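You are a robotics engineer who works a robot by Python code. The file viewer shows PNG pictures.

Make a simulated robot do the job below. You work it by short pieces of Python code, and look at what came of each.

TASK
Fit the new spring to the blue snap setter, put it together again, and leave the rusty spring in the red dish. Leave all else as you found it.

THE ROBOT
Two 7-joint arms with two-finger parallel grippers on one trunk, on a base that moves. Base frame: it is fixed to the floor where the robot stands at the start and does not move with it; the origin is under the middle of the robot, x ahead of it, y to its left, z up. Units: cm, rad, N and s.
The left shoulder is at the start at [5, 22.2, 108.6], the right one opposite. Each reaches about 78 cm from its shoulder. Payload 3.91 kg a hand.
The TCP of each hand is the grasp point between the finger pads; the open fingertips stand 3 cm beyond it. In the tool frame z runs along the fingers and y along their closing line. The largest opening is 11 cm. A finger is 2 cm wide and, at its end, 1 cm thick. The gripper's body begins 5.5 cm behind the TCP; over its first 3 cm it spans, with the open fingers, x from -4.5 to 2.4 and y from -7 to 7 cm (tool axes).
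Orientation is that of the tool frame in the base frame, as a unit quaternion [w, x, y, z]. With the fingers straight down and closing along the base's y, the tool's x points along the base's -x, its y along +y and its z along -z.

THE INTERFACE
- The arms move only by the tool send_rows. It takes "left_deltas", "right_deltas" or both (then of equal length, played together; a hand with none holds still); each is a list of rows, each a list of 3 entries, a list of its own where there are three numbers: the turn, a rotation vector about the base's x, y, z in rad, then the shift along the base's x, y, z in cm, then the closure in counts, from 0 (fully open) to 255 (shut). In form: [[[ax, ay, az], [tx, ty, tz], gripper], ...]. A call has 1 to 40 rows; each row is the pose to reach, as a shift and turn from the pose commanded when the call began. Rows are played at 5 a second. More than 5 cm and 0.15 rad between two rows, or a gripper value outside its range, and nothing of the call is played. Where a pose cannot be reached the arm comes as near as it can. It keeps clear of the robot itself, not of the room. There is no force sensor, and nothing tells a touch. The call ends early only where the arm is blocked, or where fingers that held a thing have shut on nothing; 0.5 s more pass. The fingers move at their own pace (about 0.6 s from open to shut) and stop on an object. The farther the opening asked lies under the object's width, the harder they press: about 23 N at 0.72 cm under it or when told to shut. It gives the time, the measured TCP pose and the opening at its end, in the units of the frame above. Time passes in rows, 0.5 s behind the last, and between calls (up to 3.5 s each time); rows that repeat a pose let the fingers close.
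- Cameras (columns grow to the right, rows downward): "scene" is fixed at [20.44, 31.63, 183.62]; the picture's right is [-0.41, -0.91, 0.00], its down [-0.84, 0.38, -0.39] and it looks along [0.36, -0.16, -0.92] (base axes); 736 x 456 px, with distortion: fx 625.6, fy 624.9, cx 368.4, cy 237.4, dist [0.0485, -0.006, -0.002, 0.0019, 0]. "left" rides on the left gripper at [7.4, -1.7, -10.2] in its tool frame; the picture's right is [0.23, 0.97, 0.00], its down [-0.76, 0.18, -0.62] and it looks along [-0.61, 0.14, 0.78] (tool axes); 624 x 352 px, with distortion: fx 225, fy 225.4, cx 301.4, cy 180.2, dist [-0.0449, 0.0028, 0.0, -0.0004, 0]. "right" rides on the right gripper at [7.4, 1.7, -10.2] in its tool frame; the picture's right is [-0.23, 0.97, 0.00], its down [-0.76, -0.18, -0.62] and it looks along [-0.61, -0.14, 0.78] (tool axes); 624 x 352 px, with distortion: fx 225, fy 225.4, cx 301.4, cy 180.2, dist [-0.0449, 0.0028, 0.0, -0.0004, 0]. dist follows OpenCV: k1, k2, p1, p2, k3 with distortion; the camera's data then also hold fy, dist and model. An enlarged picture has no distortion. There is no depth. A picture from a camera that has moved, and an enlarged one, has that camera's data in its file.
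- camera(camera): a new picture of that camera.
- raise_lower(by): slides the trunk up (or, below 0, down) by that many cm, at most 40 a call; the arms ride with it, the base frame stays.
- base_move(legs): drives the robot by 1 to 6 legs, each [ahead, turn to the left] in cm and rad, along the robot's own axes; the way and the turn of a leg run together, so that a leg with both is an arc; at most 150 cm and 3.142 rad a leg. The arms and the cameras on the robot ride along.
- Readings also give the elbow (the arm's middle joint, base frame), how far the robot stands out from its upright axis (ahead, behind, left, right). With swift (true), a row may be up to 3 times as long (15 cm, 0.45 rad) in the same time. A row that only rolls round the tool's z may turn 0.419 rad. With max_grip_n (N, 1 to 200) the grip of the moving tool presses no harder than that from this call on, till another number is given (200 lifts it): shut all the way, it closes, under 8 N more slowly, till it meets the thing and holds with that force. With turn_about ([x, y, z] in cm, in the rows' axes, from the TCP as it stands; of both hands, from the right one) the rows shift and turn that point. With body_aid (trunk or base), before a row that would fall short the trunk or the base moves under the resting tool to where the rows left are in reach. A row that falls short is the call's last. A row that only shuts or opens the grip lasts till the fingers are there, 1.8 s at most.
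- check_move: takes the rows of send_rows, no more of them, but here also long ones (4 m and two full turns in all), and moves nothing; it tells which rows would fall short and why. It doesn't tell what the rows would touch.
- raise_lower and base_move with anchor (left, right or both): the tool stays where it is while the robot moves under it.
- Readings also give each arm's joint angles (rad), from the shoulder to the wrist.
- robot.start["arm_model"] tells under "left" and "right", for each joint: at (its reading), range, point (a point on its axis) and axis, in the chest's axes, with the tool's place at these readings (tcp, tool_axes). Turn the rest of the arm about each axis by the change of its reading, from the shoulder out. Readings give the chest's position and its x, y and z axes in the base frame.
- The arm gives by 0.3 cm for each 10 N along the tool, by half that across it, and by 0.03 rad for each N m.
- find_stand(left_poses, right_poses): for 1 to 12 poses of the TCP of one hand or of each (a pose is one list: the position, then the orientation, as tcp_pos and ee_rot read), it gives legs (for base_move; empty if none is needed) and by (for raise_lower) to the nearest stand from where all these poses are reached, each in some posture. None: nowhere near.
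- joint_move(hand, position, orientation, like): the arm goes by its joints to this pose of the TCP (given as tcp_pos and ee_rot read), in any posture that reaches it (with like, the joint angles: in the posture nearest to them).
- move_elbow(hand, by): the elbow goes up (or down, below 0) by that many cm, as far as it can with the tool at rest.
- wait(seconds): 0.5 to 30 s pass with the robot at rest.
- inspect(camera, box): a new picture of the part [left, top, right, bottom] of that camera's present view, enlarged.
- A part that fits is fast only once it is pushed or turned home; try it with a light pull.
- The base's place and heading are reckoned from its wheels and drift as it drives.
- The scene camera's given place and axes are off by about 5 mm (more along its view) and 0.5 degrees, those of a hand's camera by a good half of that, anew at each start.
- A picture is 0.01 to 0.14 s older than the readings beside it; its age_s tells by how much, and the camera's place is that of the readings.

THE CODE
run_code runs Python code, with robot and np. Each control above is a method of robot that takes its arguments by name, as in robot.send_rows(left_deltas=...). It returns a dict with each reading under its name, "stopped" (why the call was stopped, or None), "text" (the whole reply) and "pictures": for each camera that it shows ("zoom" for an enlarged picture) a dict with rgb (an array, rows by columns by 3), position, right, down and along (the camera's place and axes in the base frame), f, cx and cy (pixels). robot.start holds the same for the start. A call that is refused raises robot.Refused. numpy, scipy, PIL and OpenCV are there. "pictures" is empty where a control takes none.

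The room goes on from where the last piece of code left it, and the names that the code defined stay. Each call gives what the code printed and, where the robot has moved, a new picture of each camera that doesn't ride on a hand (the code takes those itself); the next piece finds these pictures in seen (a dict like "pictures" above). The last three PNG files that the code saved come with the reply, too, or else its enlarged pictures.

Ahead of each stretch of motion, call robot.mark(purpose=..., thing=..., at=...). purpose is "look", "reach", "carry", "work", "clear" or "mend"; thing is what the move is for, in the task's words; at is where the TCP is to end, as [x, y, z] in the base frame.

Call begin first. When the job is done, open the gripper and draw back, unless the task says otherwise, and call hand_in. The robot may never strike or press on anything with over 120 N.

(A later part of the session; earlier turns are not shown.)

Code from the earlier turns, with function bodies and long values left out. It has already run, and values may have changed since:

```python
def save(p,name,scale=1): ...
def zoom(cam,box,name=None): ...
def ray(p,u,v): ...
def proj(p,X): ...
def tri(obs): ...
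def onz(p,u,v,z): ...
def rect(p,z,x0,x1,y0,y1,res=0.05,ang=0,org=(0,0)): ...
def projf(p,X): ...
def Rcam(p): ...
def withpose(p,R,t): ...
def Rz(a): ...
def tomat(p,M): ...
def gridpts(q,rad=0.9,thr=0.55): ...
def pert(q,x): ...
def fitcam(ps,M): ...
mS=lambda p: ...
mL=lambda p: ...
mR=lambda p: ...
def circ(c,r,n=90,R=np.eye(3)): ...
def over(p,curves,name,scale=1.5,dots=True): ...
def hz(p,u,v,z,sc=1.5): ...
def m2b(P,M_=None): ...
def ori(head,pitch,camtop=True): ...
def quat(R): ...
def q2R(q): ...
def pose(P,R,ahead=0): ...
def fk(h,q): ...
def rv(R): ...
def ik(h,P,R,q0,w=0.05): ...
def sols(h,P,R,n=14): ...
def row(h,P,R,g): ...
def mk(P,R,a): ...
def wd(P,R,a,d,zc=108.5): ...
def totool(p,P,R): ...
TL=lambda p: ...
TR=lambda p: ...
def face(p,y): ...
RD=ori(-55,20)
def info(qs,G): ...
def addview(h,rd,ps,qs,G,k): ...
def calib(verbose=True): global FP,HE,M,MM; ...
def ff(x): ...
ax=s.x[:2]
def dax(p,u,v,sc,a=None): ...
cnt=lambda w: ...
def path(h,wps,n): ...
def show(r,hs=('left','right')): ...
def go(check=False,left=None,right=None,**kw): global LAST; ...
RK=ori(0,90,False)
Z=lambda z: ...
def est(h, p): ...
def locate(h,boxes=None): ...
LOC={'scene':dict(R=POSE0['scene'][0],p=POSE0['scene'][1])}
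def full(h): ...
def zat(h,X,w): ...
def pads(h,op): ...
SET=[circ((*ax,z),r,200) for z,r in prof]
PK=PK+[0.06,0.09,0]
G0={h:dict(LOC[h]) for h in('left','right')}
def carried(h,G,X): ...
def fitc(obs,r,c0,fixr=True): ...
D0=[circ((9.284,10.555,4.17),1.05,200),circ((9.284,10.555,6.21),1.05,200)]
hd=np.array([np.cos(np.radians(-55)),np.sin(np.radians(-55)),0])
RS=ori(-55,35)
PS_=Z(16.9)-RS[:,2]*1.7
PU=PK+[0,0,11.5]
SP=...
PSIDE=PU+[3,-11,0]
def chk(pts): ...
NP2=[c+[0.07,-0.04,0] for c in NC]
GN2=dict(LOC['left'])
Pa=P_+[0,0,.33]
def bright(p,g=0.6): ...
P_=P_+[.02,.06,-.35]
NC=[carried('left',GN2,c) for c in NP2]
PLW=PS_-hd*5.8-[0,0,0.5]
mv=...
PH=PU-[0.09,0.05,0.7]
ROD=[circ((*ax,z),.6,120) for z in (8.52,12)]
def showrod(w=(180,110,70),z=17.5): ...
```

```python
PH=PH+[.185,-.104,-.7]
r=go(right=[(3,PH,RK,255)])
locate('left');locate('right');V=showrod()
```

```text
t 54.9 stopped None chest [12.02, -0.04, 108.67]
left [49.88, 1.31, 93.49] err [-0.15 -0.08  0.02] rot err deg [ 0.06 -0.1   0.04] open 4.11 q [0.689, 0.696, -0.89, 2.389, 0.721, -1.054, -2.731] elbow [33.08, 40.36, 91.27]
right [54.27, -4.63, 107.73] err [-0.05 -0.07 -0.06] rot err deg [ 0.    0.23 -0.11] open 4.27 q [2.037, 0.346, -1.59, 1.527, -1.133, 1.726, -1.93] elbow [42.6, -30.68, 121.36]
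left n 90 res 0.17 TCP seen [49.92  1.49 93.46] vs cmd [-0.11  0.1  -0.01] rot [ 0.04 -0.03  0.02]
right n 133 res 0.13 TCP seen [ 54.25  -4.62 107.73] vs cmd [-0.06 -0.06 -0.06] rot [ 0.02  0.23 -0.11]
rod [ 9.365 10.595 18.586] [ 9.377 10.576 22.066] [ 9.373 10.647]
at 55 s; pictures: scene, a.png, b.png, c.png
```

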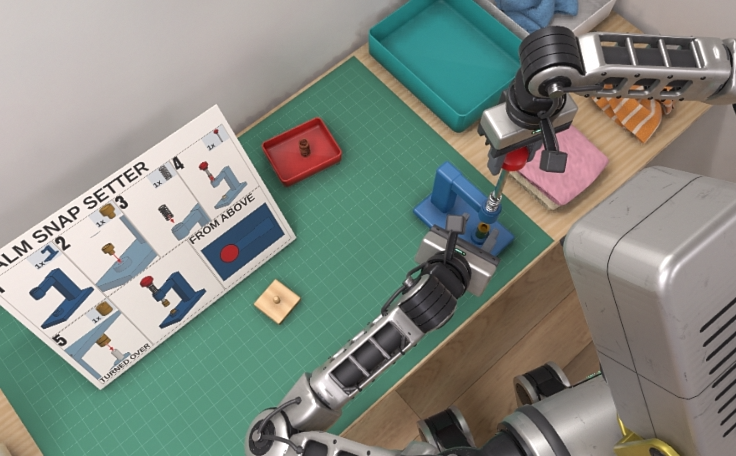

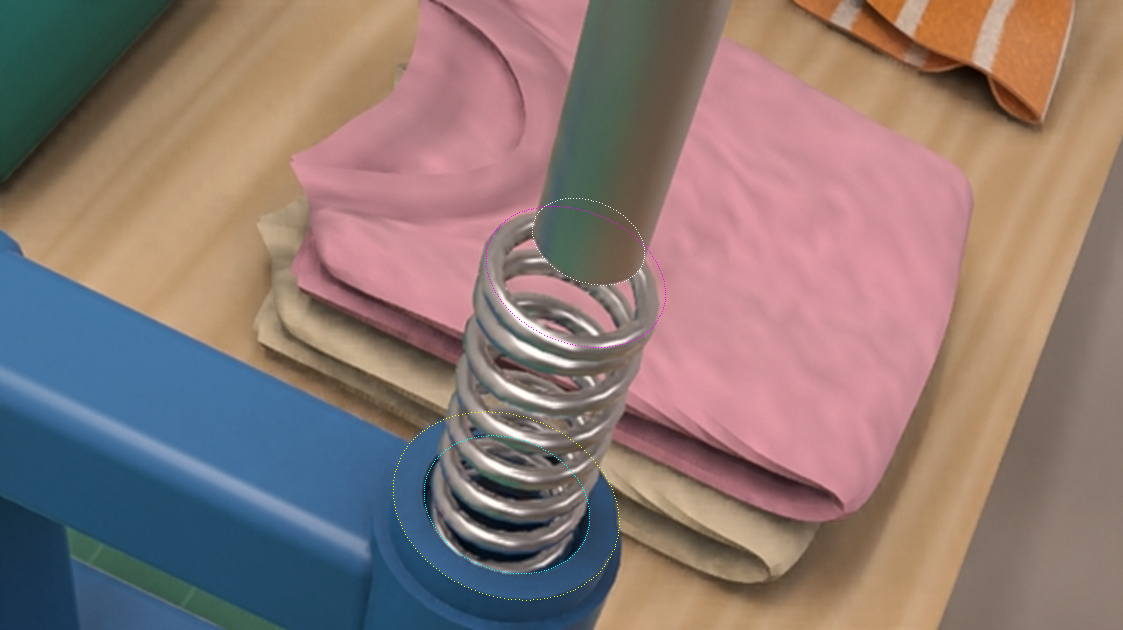

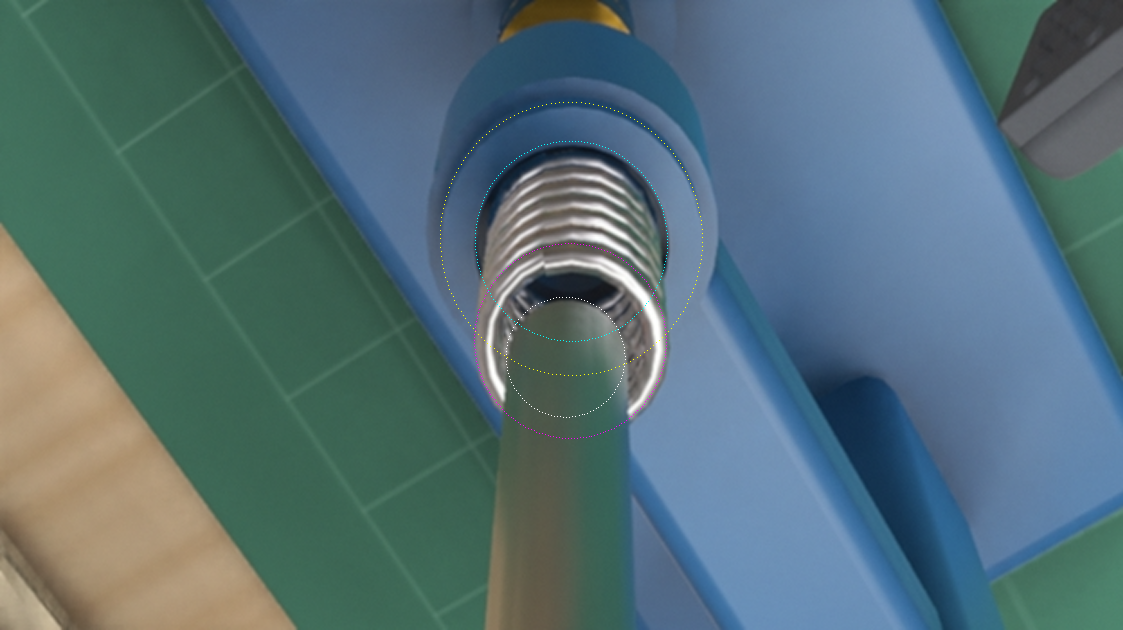

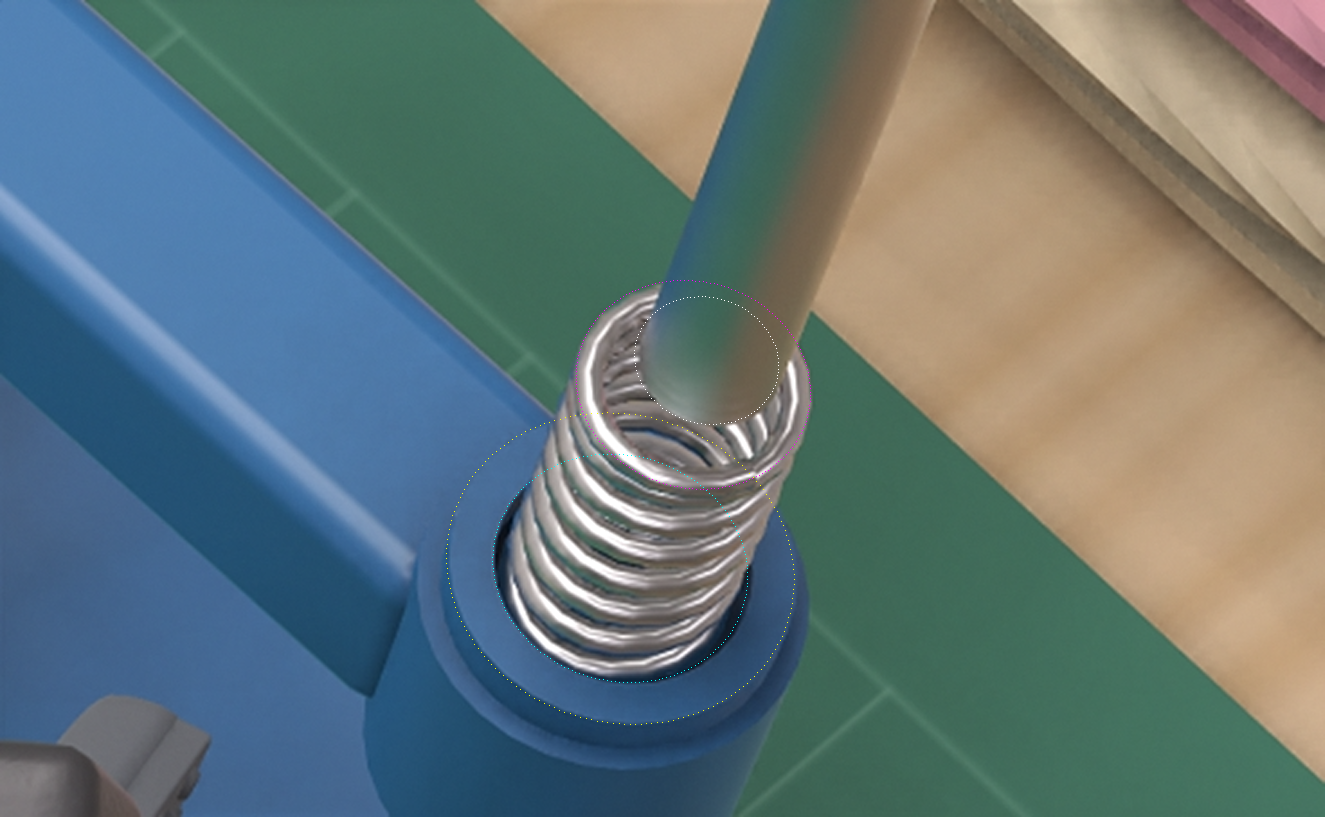

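```python
PH=PH+[.02,.055,-1.0]
r=go(right=[(1,PH+[0,0,.88],RK,255),(4,PH,RK,255)])
locate('right');tip=carried('right',G0['right'],np.array([*ax,8.52]));print(tip)
if tip[2]<17.72:
    PH=PH+[0,0,-3.0]
    r=go(right=[(6,PH,RK,255)]);locate('right')
locate('left');V=showrod(z=16)
```

```text
t 56.0 stopped None chest [12.02, -0.04, 108.67]
left [49.88, 1.32, 93.5] err [-0.15 -0.07  0.03] rot err deg [ 0.06 -0.1   0.04] open 4.11 q [0.689, 0.696, -0.89, 2.389, 0.721, -1.054, -2.731] elbow [33.08, 40.36, 91.27]
right [54.3, -4.47, 106.68] err [-0.04  0.04 -0.11] rot err deg [ 0.    0.23 -0.11] open 4.27 q [2.019, 0.349, -1.597, 1.545, -1.148, 1.707, -1.922] elbow [42.88, -30.86, 121.07]
right n 130 res 0.13 TCP seen [ 54.28  -4.52 106.71] vs cmd [-0.06 -0.01 -0.08] rot [-0.02  0.23 -0.1 ]
[ 9.41809514 10.68004643 17.56127682]
t 57.7 stopped None chest [12.02, -0.04, 108.67]
left [49.88, 1.32, 93.49] err [-0.15 -0.07  0.02] rot err deg [ 0.06 -0.1   0.04] open 4.11 q [0.689, 0.696, -0.89, 2.389, 0.721, -1.054, -2.731] elbow [33.08, 40.36, 91.27]
right [54.25, -4.51, 103.61] err [-0.09 -0.   -0.18] rot err deg [ 0.    0.23 -0.11] open 4.27 q [1.969, 0.365, -1.621, 1.599, -1.194, 1.653, -1.902] elbow [43.05, -30.86, 119.54]
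right n 129 res 0.15 TCP seen [ 54.33  -4.52 103.63] vs cmd [-0.01 -0.01 -0.16] rot [-0.01  0.21 -0.11]
left n 90 res 0.17 TCP seen [49.92  1.5  93.45] vs cmd [-0.11  0.11 -0.01] rot [ 0.03 -0.03  0.03]
rod [ 9.47  10.66  14.487] [ 9.48  10.643 17.967] [ 9.373 10.647]
at 58 s; pictures: scene, a.png, b.png, c.png
```

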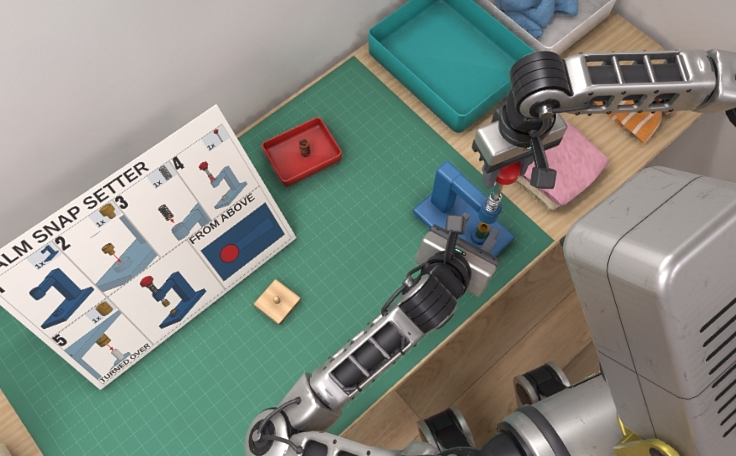

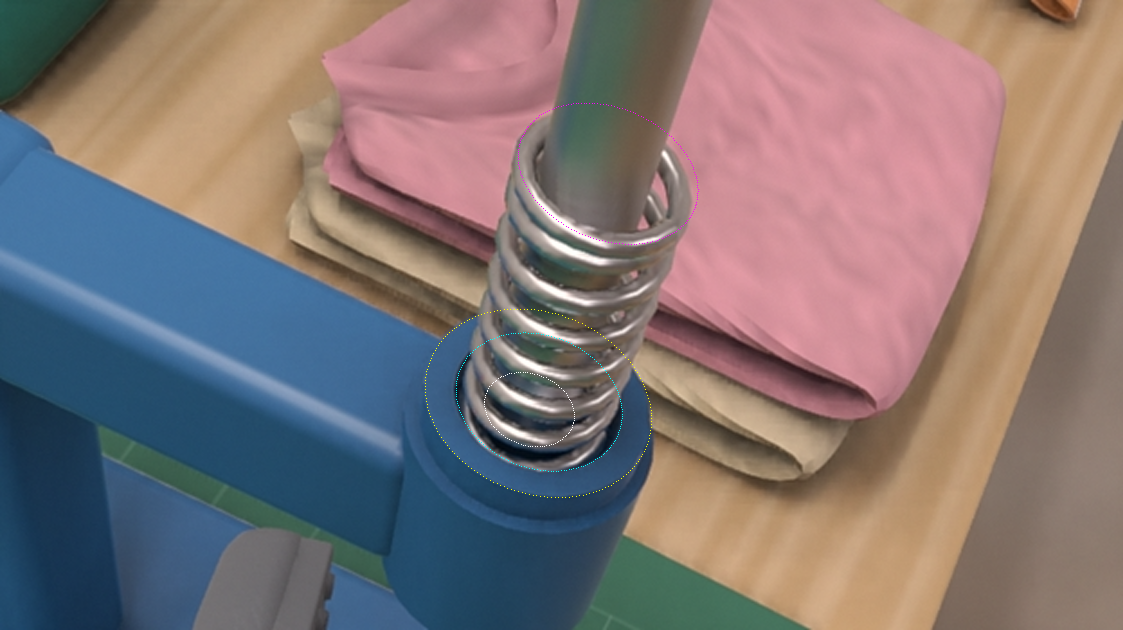

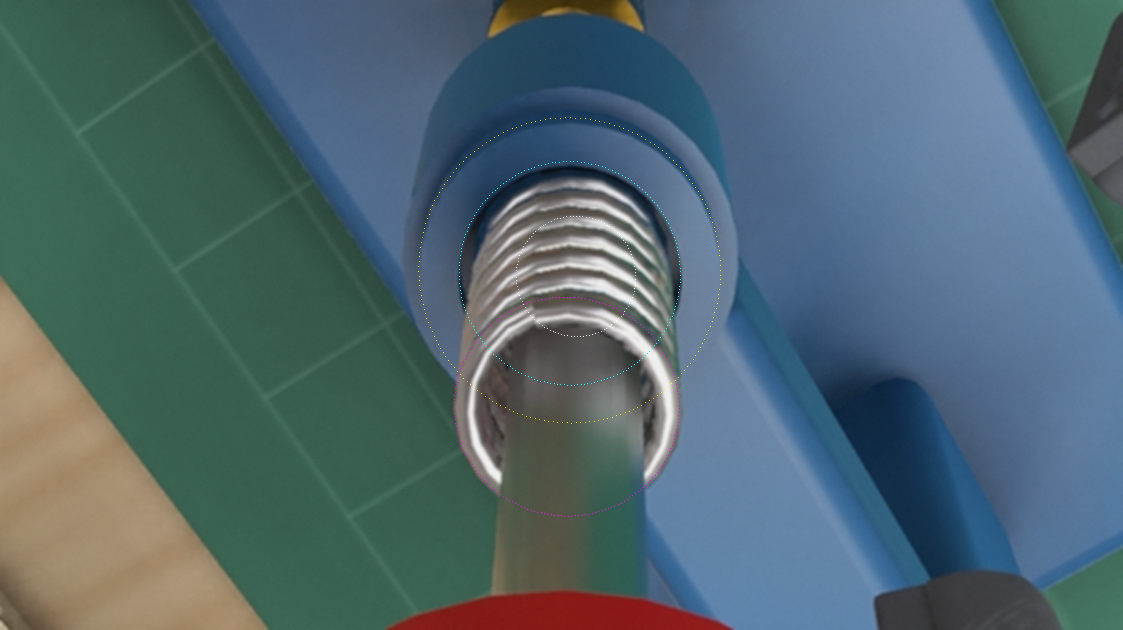

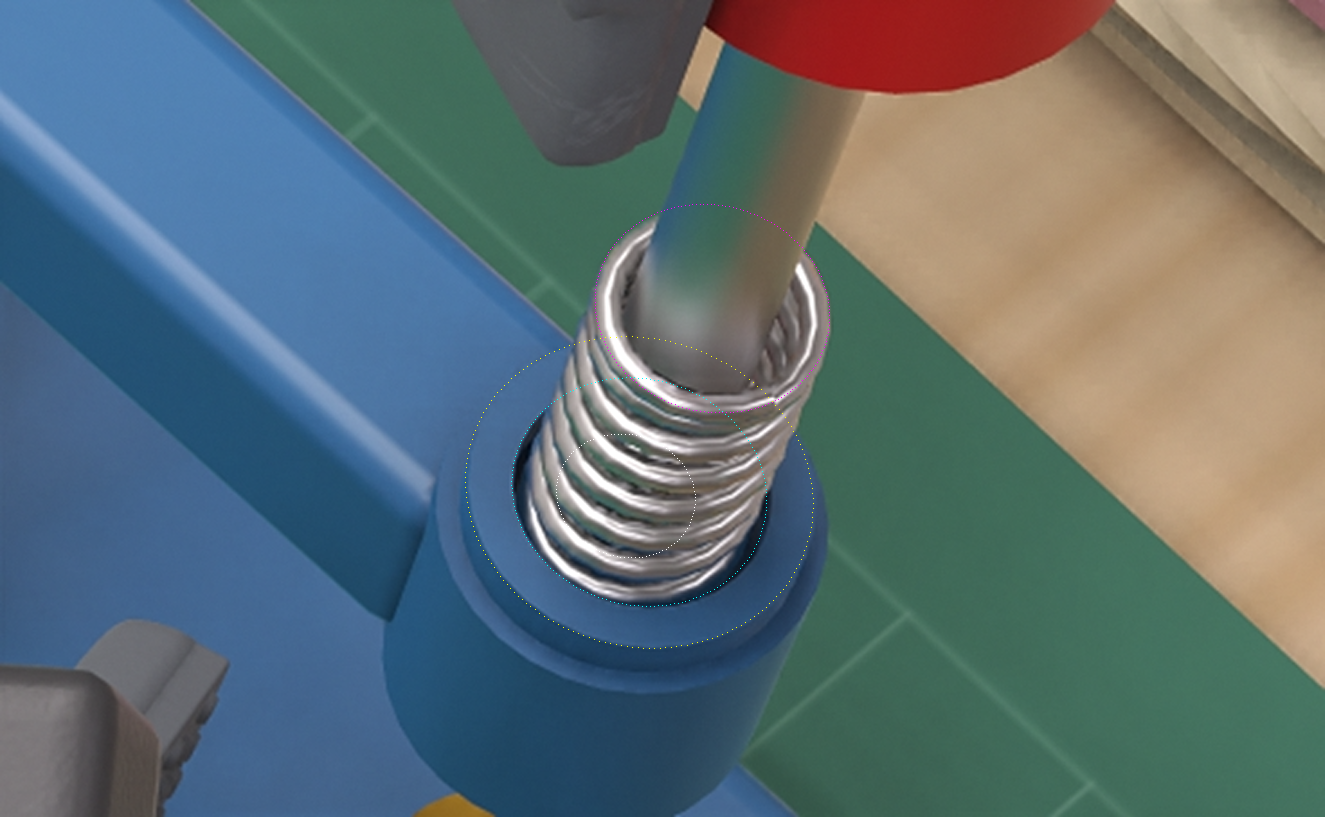

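```python
PH=PH+[-.072,-.04,-.8]
r=go(right=[(1,PH+[0,0,.75],RK,255),(5,PH,RK,255)])
locate('right');locate('left');V=showrod(z=16)
```

```text
t 58.9 stopped None chest [12.02, -0.04, 108.67]
left [49.88, 1.32, 93.49] err [-0.15 -0.07  0.02] rot err deg [ 0.06 -0.1   0.04] open 4.11 q [0.689, 0.696, -0.89, 2.389, 0.721, -1.054, -2.731] elbow [33.08, 40.36, 91.27]
right [54.22, -4.57, 103.02] err [-0.04 -0.02  0.03] rot err deg [ 0.    0.23 -0.11] open 4.27 q [1.958, 0.372, -1.627, 1.613, -1.204, 1.642, -1.895] elbow [43.52, -31.32, 119.58]
right n 125 res 0.16 TCP seen [ 54.26  -4.64 102.98] vs cmd [-0.   -0.09 -0.01] rot [ 0.04  0.2  -0.11]
left n 90 res 0.17 TCP seen [49.93  1.5  93.46] vs cmd [-0.11  0.11 -0.01] rot [ 0.03 -0.02  0.02]
rod [ 9.376 10.58  13.838] [ 9.386 10.56  17.318] [ 9.373 10.647]
at 59 s; pictures: scene, a.png, b.png, c.png
```

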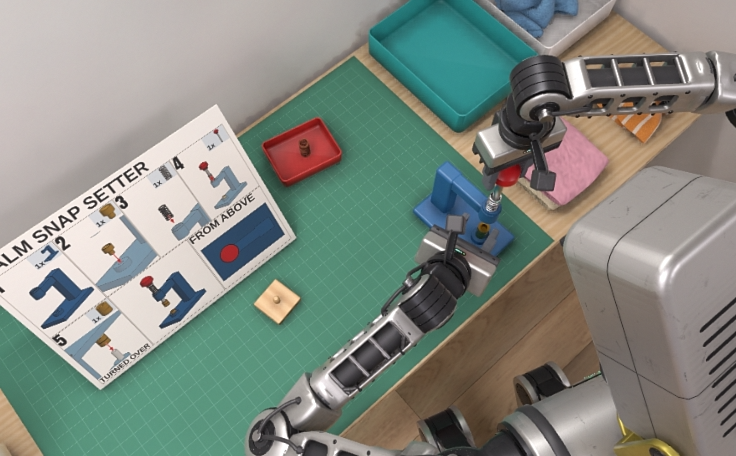

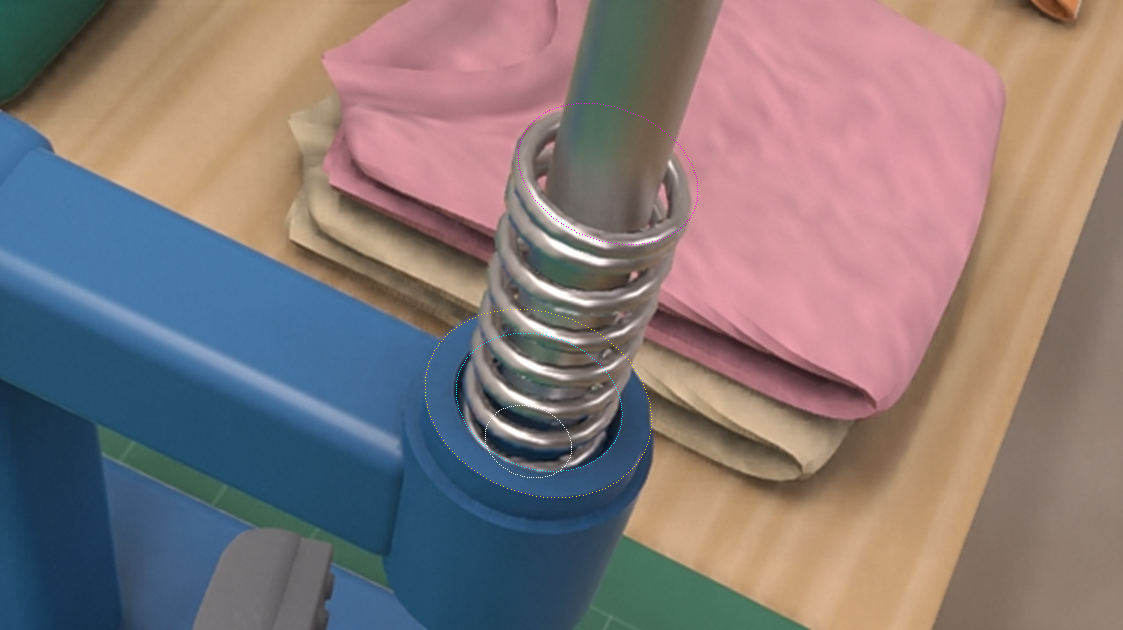

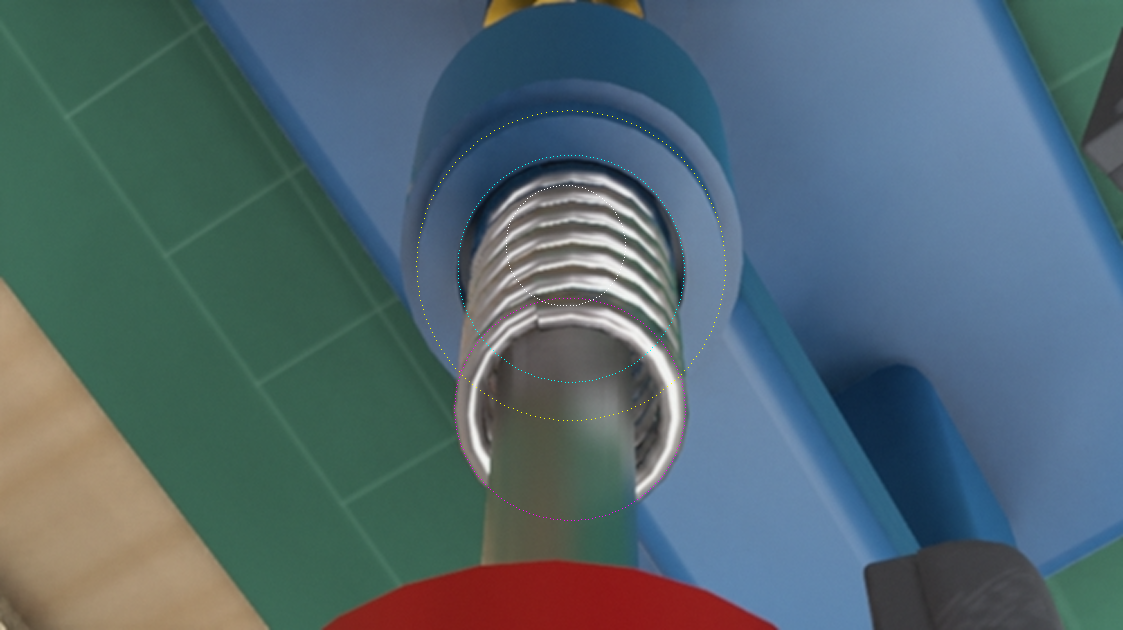

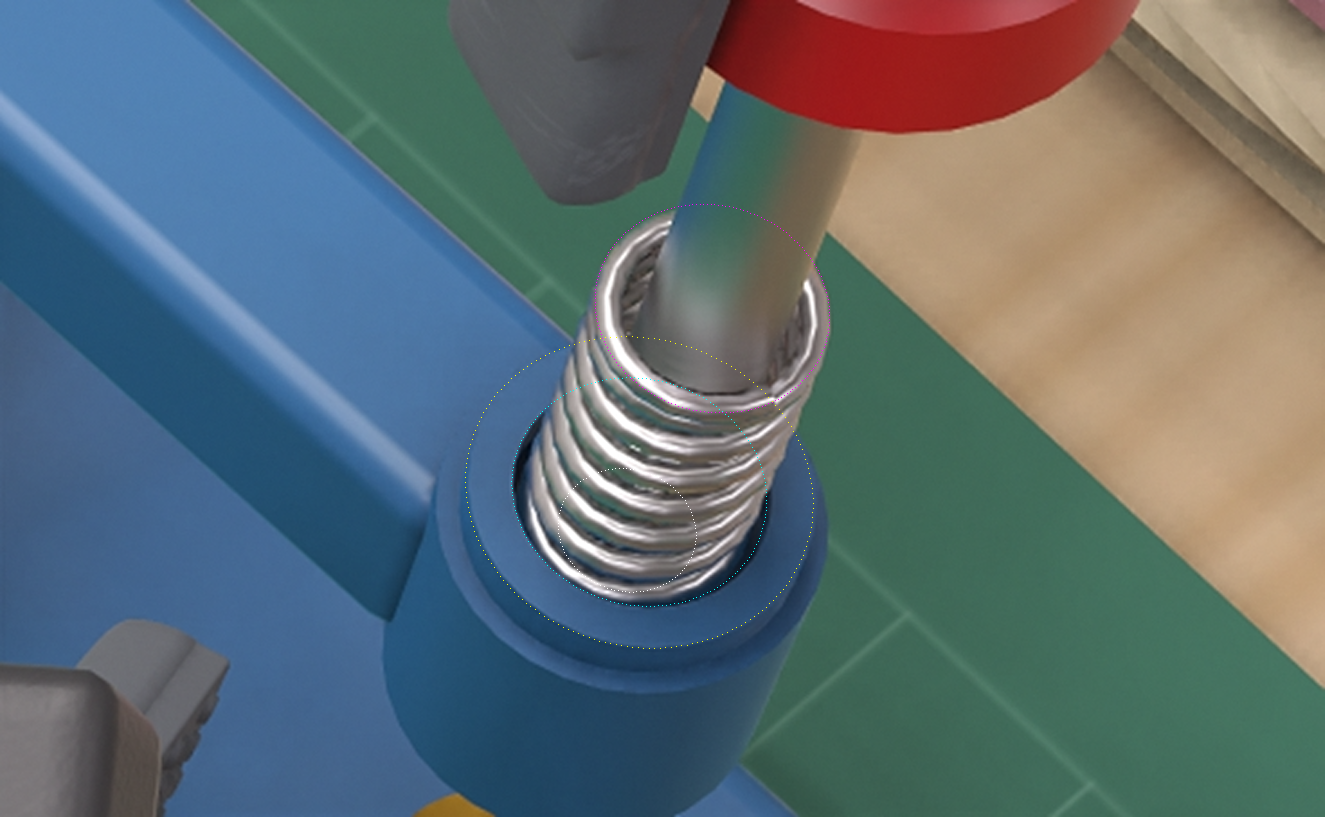

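```python
PH=PH+[-.01,.05,-1.0]
r=go(right=[(3,PH,RK,255)])
DC=np.array([9.29,10.555])
PG=m2b([*DC,5.45])-RD[:,2]*1.5
PK2=PK+[-.02,-.04,0.05]
mv=dict(right=[(10,PK2,RK,255)],left=[(9,PG-hd*4.8+[0,0,1.2],RD,cnt(4.2)),(15,PG,RD,cnt(4.2))])
if r['right_tcp_pos'][2]-PH[2]<0.25 and go(True,**mv):
    robot.mark(purpose='carry',thing='plunger of the blue snap setter',at=PK2.tolist())
    r=go(**mv)
    L=locate('left');print('  die in tool',(L['Rt'].T@(np.array([*DC,5.4])-L['Pt'])).round(2));locate('right')
    RC=[carried('right',G0['right'],c) for c in ROD];print('rod',RC[0][:-1].mean(0).round(3))
    over(zat('left',[*ax,6.5],160),[SET[3]]+D0+RC[:1],'a.png',1.8)
    over(zat('right',[*ax,6],100),[SET[3]]+D0,'b.png',1.5)
    over(zat('scene',[*ax,11],110),[SET[3]]+D0+RC[:1]+SET[6:],'c.png',1.8)
```

```text
t 59.8 stopped None chest [12.02, -0.04, 108.67]
left [49.88, 1.32, 93.49] err [-0.15 -0.07  0.02] rot err deg [ 0.06 -0.1   0.04] open 4.11 q [0.689, 0.696, -0.89, 2.389, 0.721, -1.054, -2.731] elbow [33.08, 40.36, 91.27]
right [54.32, -4.56, 101.98] err [ 0.07 -0.06 -0.01] rot err deg [ 0.    0.23 -0.11] open 4.27 q [1.939, 0.374, -1.635, 1.627, -1.222, 1.623, -1.89] elbow [43.54, -31.26, 118.62]
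left_deltas max step 1.62 0.029
right_deltas max step 0.63 0.0
every row is in reach
t 63.2 stopped None chest [12.01, -0.04, 108.62]
left [53.28, -3.45, 82.03] err [-0.02  0.01 -0.02] rot err deg [ 0.06 -0.03  0.09] open 4.11 q [0.567, 0.599, -1.169, 2.014, 0.264, -0.503, -2.621] elbow [31.13, 37.59, 87.41]
right [53.97, -4.45, 97.71] err [-0.23  0.   -0.03] rot err deg [-0.11  0.23 -0.11] open 4.27 q [1.89, 0.38, -1.702, 1.679, -1.274, 1.534, -1.868] elbow [44.06, -31.67, 117.39]
left n 19 res 0.13 TCP seen [53.3  -3.43 82.07] vs cmd [0.   0.03 0.01] rot [-0.01  0.04 -0.01]
  die in tool [-0.05  0.02  1.54]
right n 128 res 0.19 TCP seen [54.19 -4.52 97.72] vs cmd [-0.01 -0.07 -0.02] rot [-0.03  0.21 -0.1 ]
rod [ 9.336 10.698  8.581]
at 63 s; pictures: scene, a.png, b.png, c.png
```

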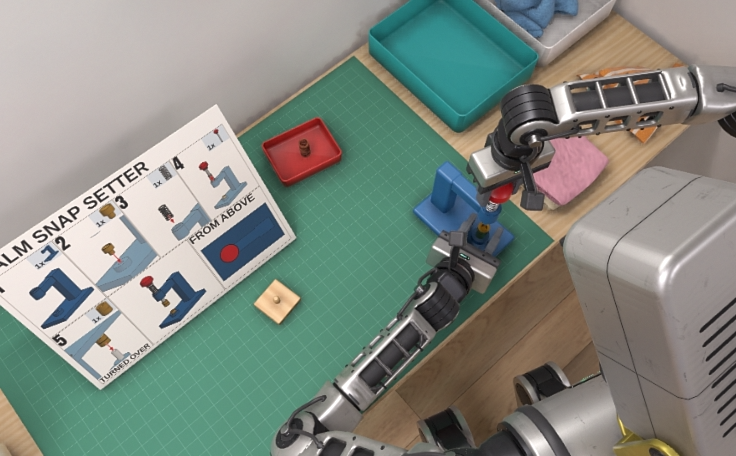

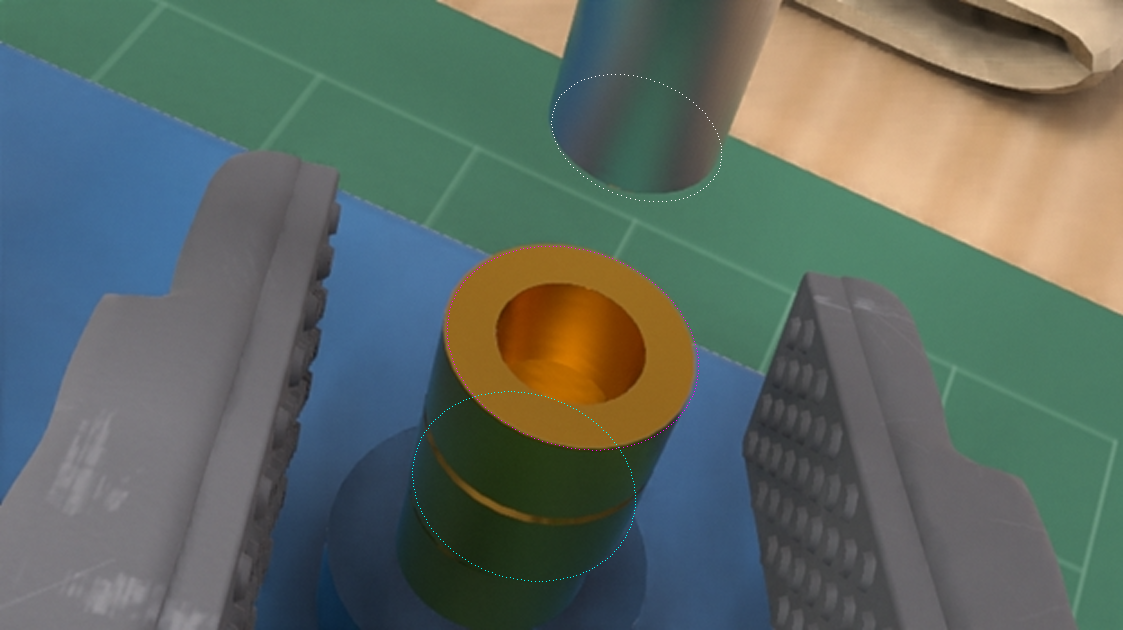

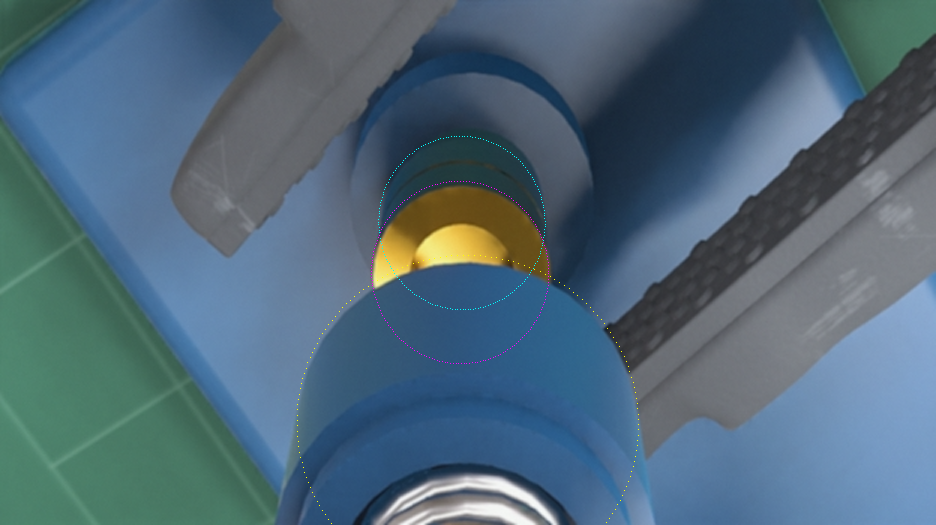

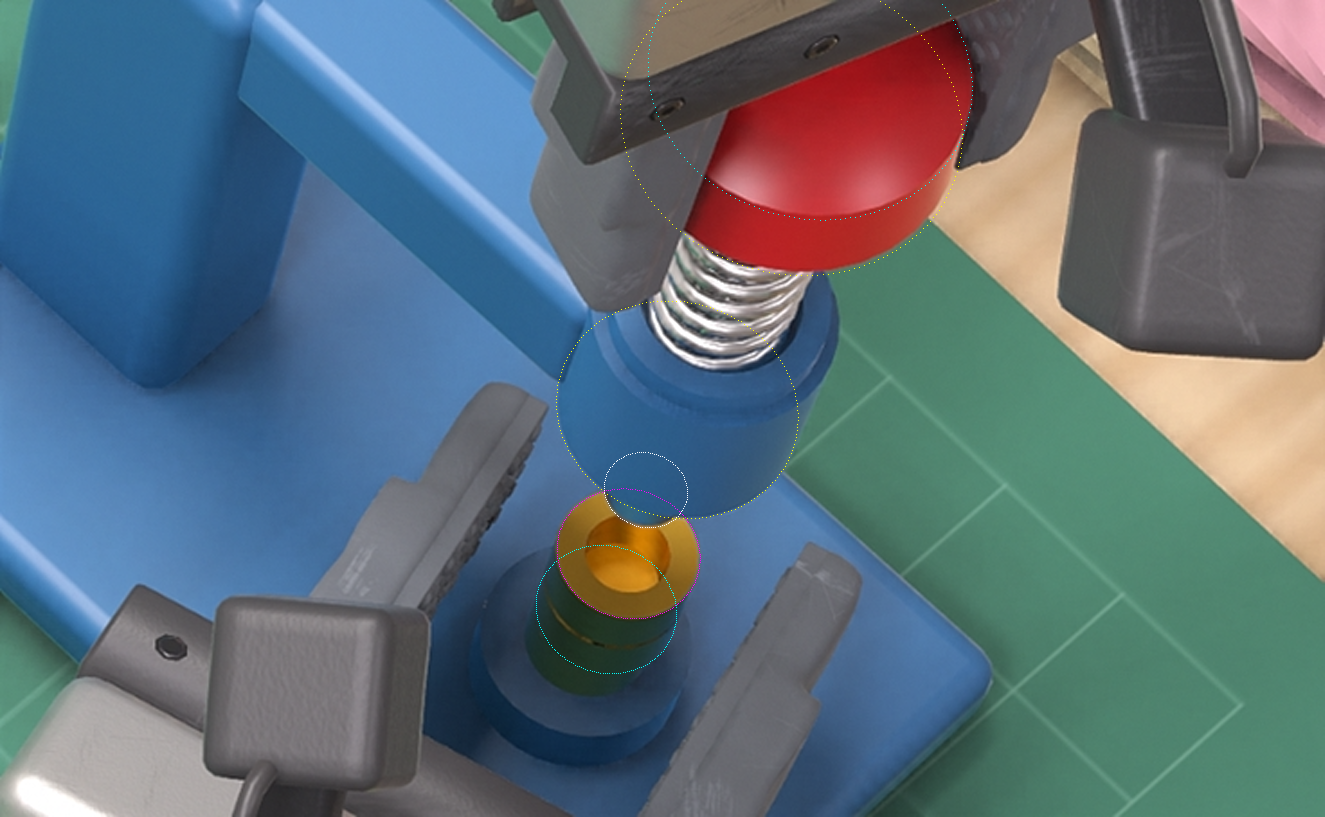

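```python
robot.mark(purpose='reach',thing='upper die of the blue snap setter',at=PG.tolist())
r=go(left=[(2,PG,RD,255)])
locate('left');GD=dict(LOC['left'])
P_=PG+[0.05,0.1,1.9]
robot.mark(purpose='carry',thing='upper die of the blue snap setter',at=P_.tolist())
r=go(left=[(5,P_,RD,255)])
locate('left');locate('right')
def showdie():
    DCc=[carried('left',GD,c) for c in D0];print('die',DCc[0][:-1].mean(0).round(3),DCc[1][:-1].mean(0).round(3))
    RC=[carried('right',G0['right'],c) for c in ROD];print('rod',RC[0][:-1].mean(0).round(3))
    V=[zat('left',[*ax,8.2],100),zat('right',[*ax,8],80),zat('scene',[*ax,8],40)]
    for q,n in zip(V,'abc'): over(q,[SET[3]]+DCc+RC[:1],n+'.png',1.8)
    return V
V=showdie()
```

```text
t 64.2 stopped None chest [12.02, -0.04, 108.62]
left [53.2, -3.6, 82.19] err [-0.1  -0.14  0.14] rot err deg [0.1  0.06 0.06] open 2.01 q [0.569, 0.6, -1.169, 2.014, 0.265, -0.504, -2.621] elbow [31.13, 37.59, 87.41]
right [53.97, -4.45, 97.72] err [-0.23  0.   -0.02] rot err deg [ 0.    0.23 -0.11] open 4.27 q [1.89, 0.38, -1.7, 1.679, -1.274, 1.534, -1.868] elbow [44.06, -31.67, 117.39]
left n 19 res 0.14 TCP seen [53.32 -3.43 82.13] vs cmd [0.01 0.02 0.08] rot [ 0.04  0.1  -0.  ]
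t 65.5 stopped None chest [12.02, -0.04, 108.62]
left [53.4, -3.41, 83.9] err [ 0.05 -0.05 -0.05] rot err deg [ 0.16  0.03 -0.02] open 2.01 q [0.609, 0.611, -1.168, 2.056, 0.297, -0.55, -2.609] elbow [31.85, 37.94, 88.16]
right [53.97, -4.45, 97.72] err [-0.23  0.   -0.02] rot err deg [ 0.    0.23 -0.11] open 4.27 q [1.89, 0.38, -1.7, 1.679, -1.274, 1.534, -1.868] elbow [44.06, -31.67, 117.39]
left n 24 res 0.18 TCP seen [53.36 -3.41 83.97] vs cmd [ 0.01 -0.05  0.02] rot [0.06 0.1  0.01]
right n 114 res 0.18 TCP seen [54.19 -4.52 97.73] vs cmd [-0.01 -0.06 -0.01] rot [-0.03  0.23 -0.1 ]
die [ 9.336 10.566  6.006] [ 9.336 10.565  8.046]
rod [ 9.335 10.706  8.588]
at 66 s; pictures: scene, a.png, b.png, c.png
```

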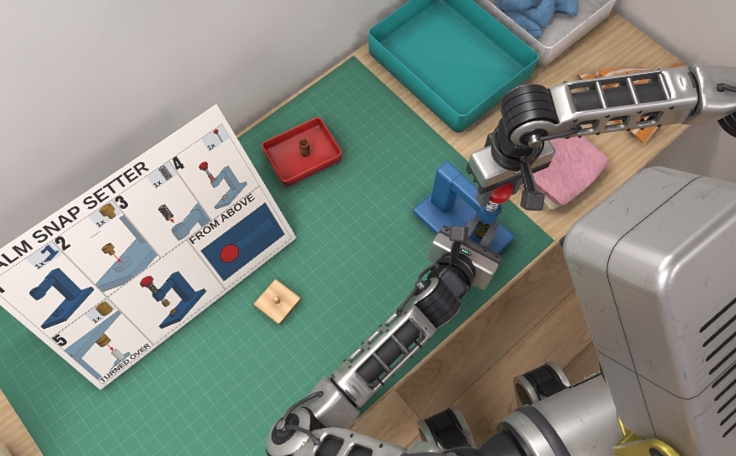

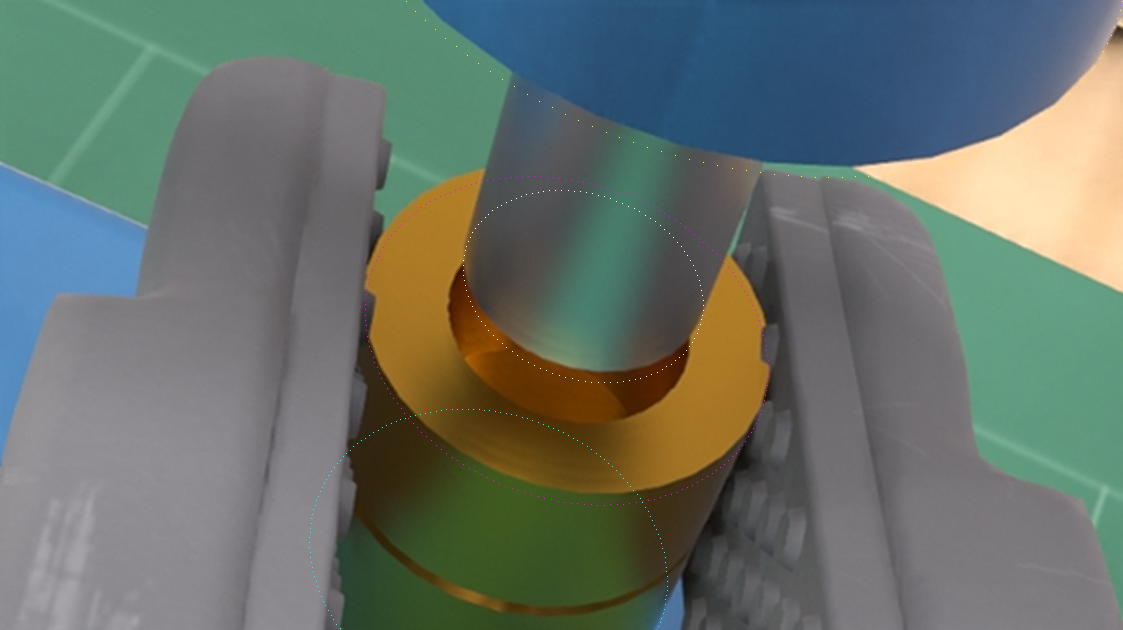

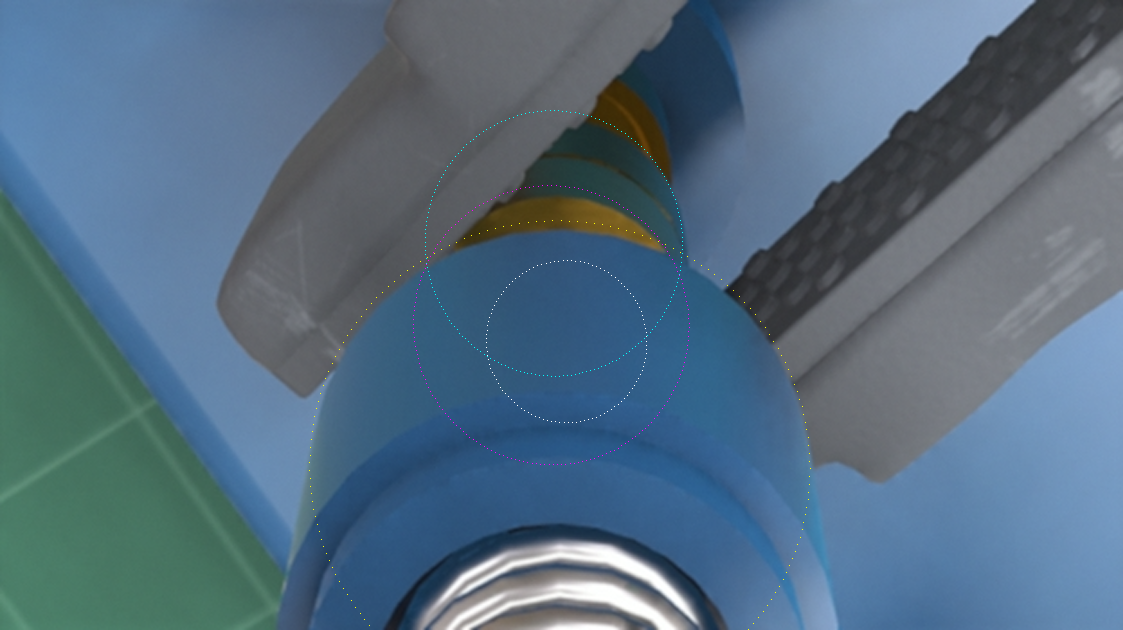

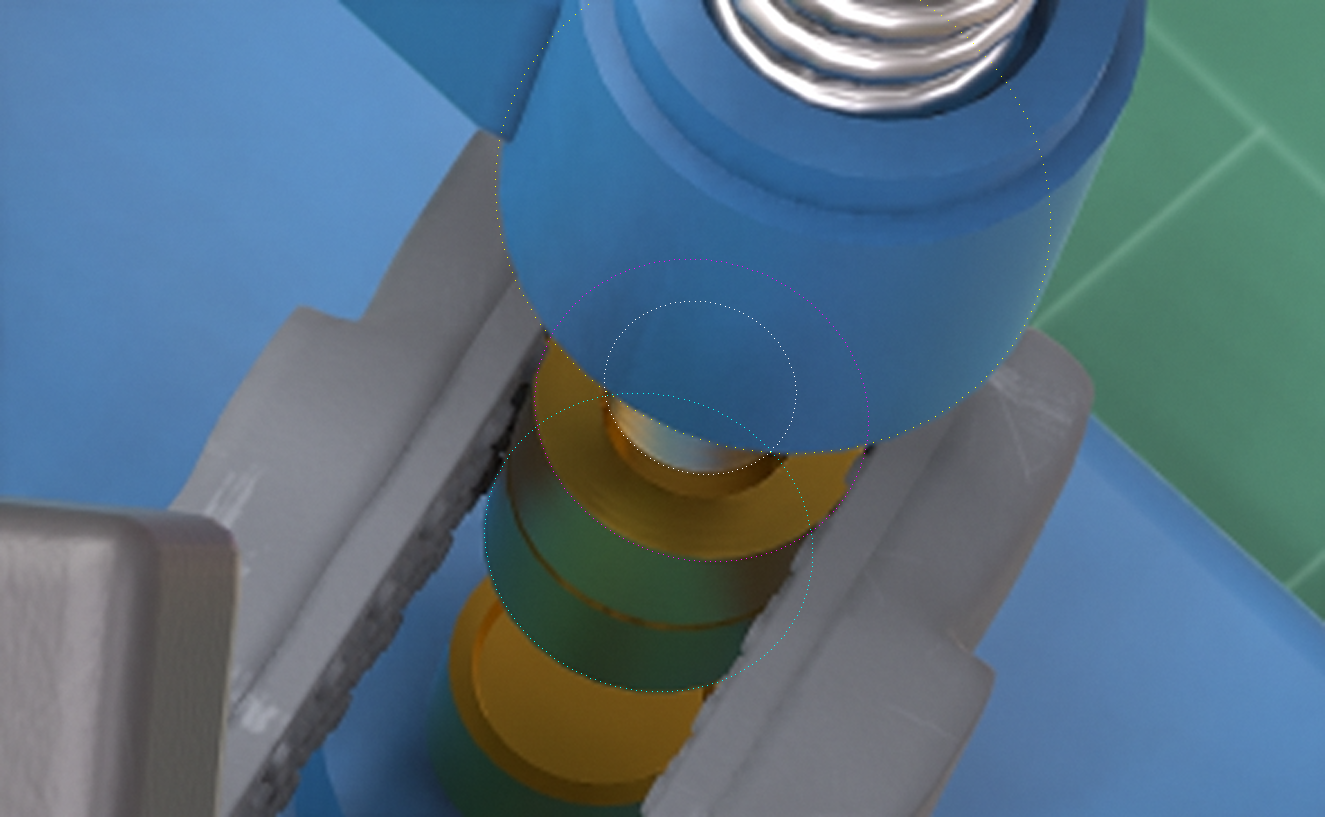

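```python
P_=P_+[-0.01,0.07,0.8]
robot.mark(purpose='work',thing='upper die of the blue snap setter',at=(P_+[0,0,.6]).tolist())
r=go(left=[(1,P_-[0,0,.7],RD,255),(5,P_,RD,255)])
locate('left');locate('right');V=showdie()
```

```text
t 66.8 stopped None chest [12.02, -0.05, 108.62]
left [53.31, -3.39, 84.76] err [-0.03 -0.1   0.01] rot err deg [ 0.16  0.03 -0.02] open 2.01 q [0.625, 0.62, -1.166, 2.075, 0.311, -0.565, -2.604] elbow [32.68, 37.86, 88.64]
right [53.98, -4.45, 97.73] err [-0.22  0.   -0.01] rot err deg [ 0.    0.23 -0.11] open 4.27 q [1.892, 0.38, -1.7, 1.679, -1.274, 1.534, -1.868] elbow [44.06, -31.67, 117.39]
left n 27 res 0.15 TCP seen [53.37 -3.26 84.69] vs cmd [ 0.03  0.03 -0.07] rot [ 0.05  0.06 -0.  ]
right n 108 res 0.18 TCP seen [54.19 -4.51 97.75] vs cmd [-0.01 -0.06  0.01] rot [-0.02  0.2  -0.1 ]
die [ 9.394 10.708  6.723] [ 9.392 10.708  8.763]
rod [ 9.343 10.706  8.603]
at 67 s; pictures: scene, a.png, b.png, c.png
```

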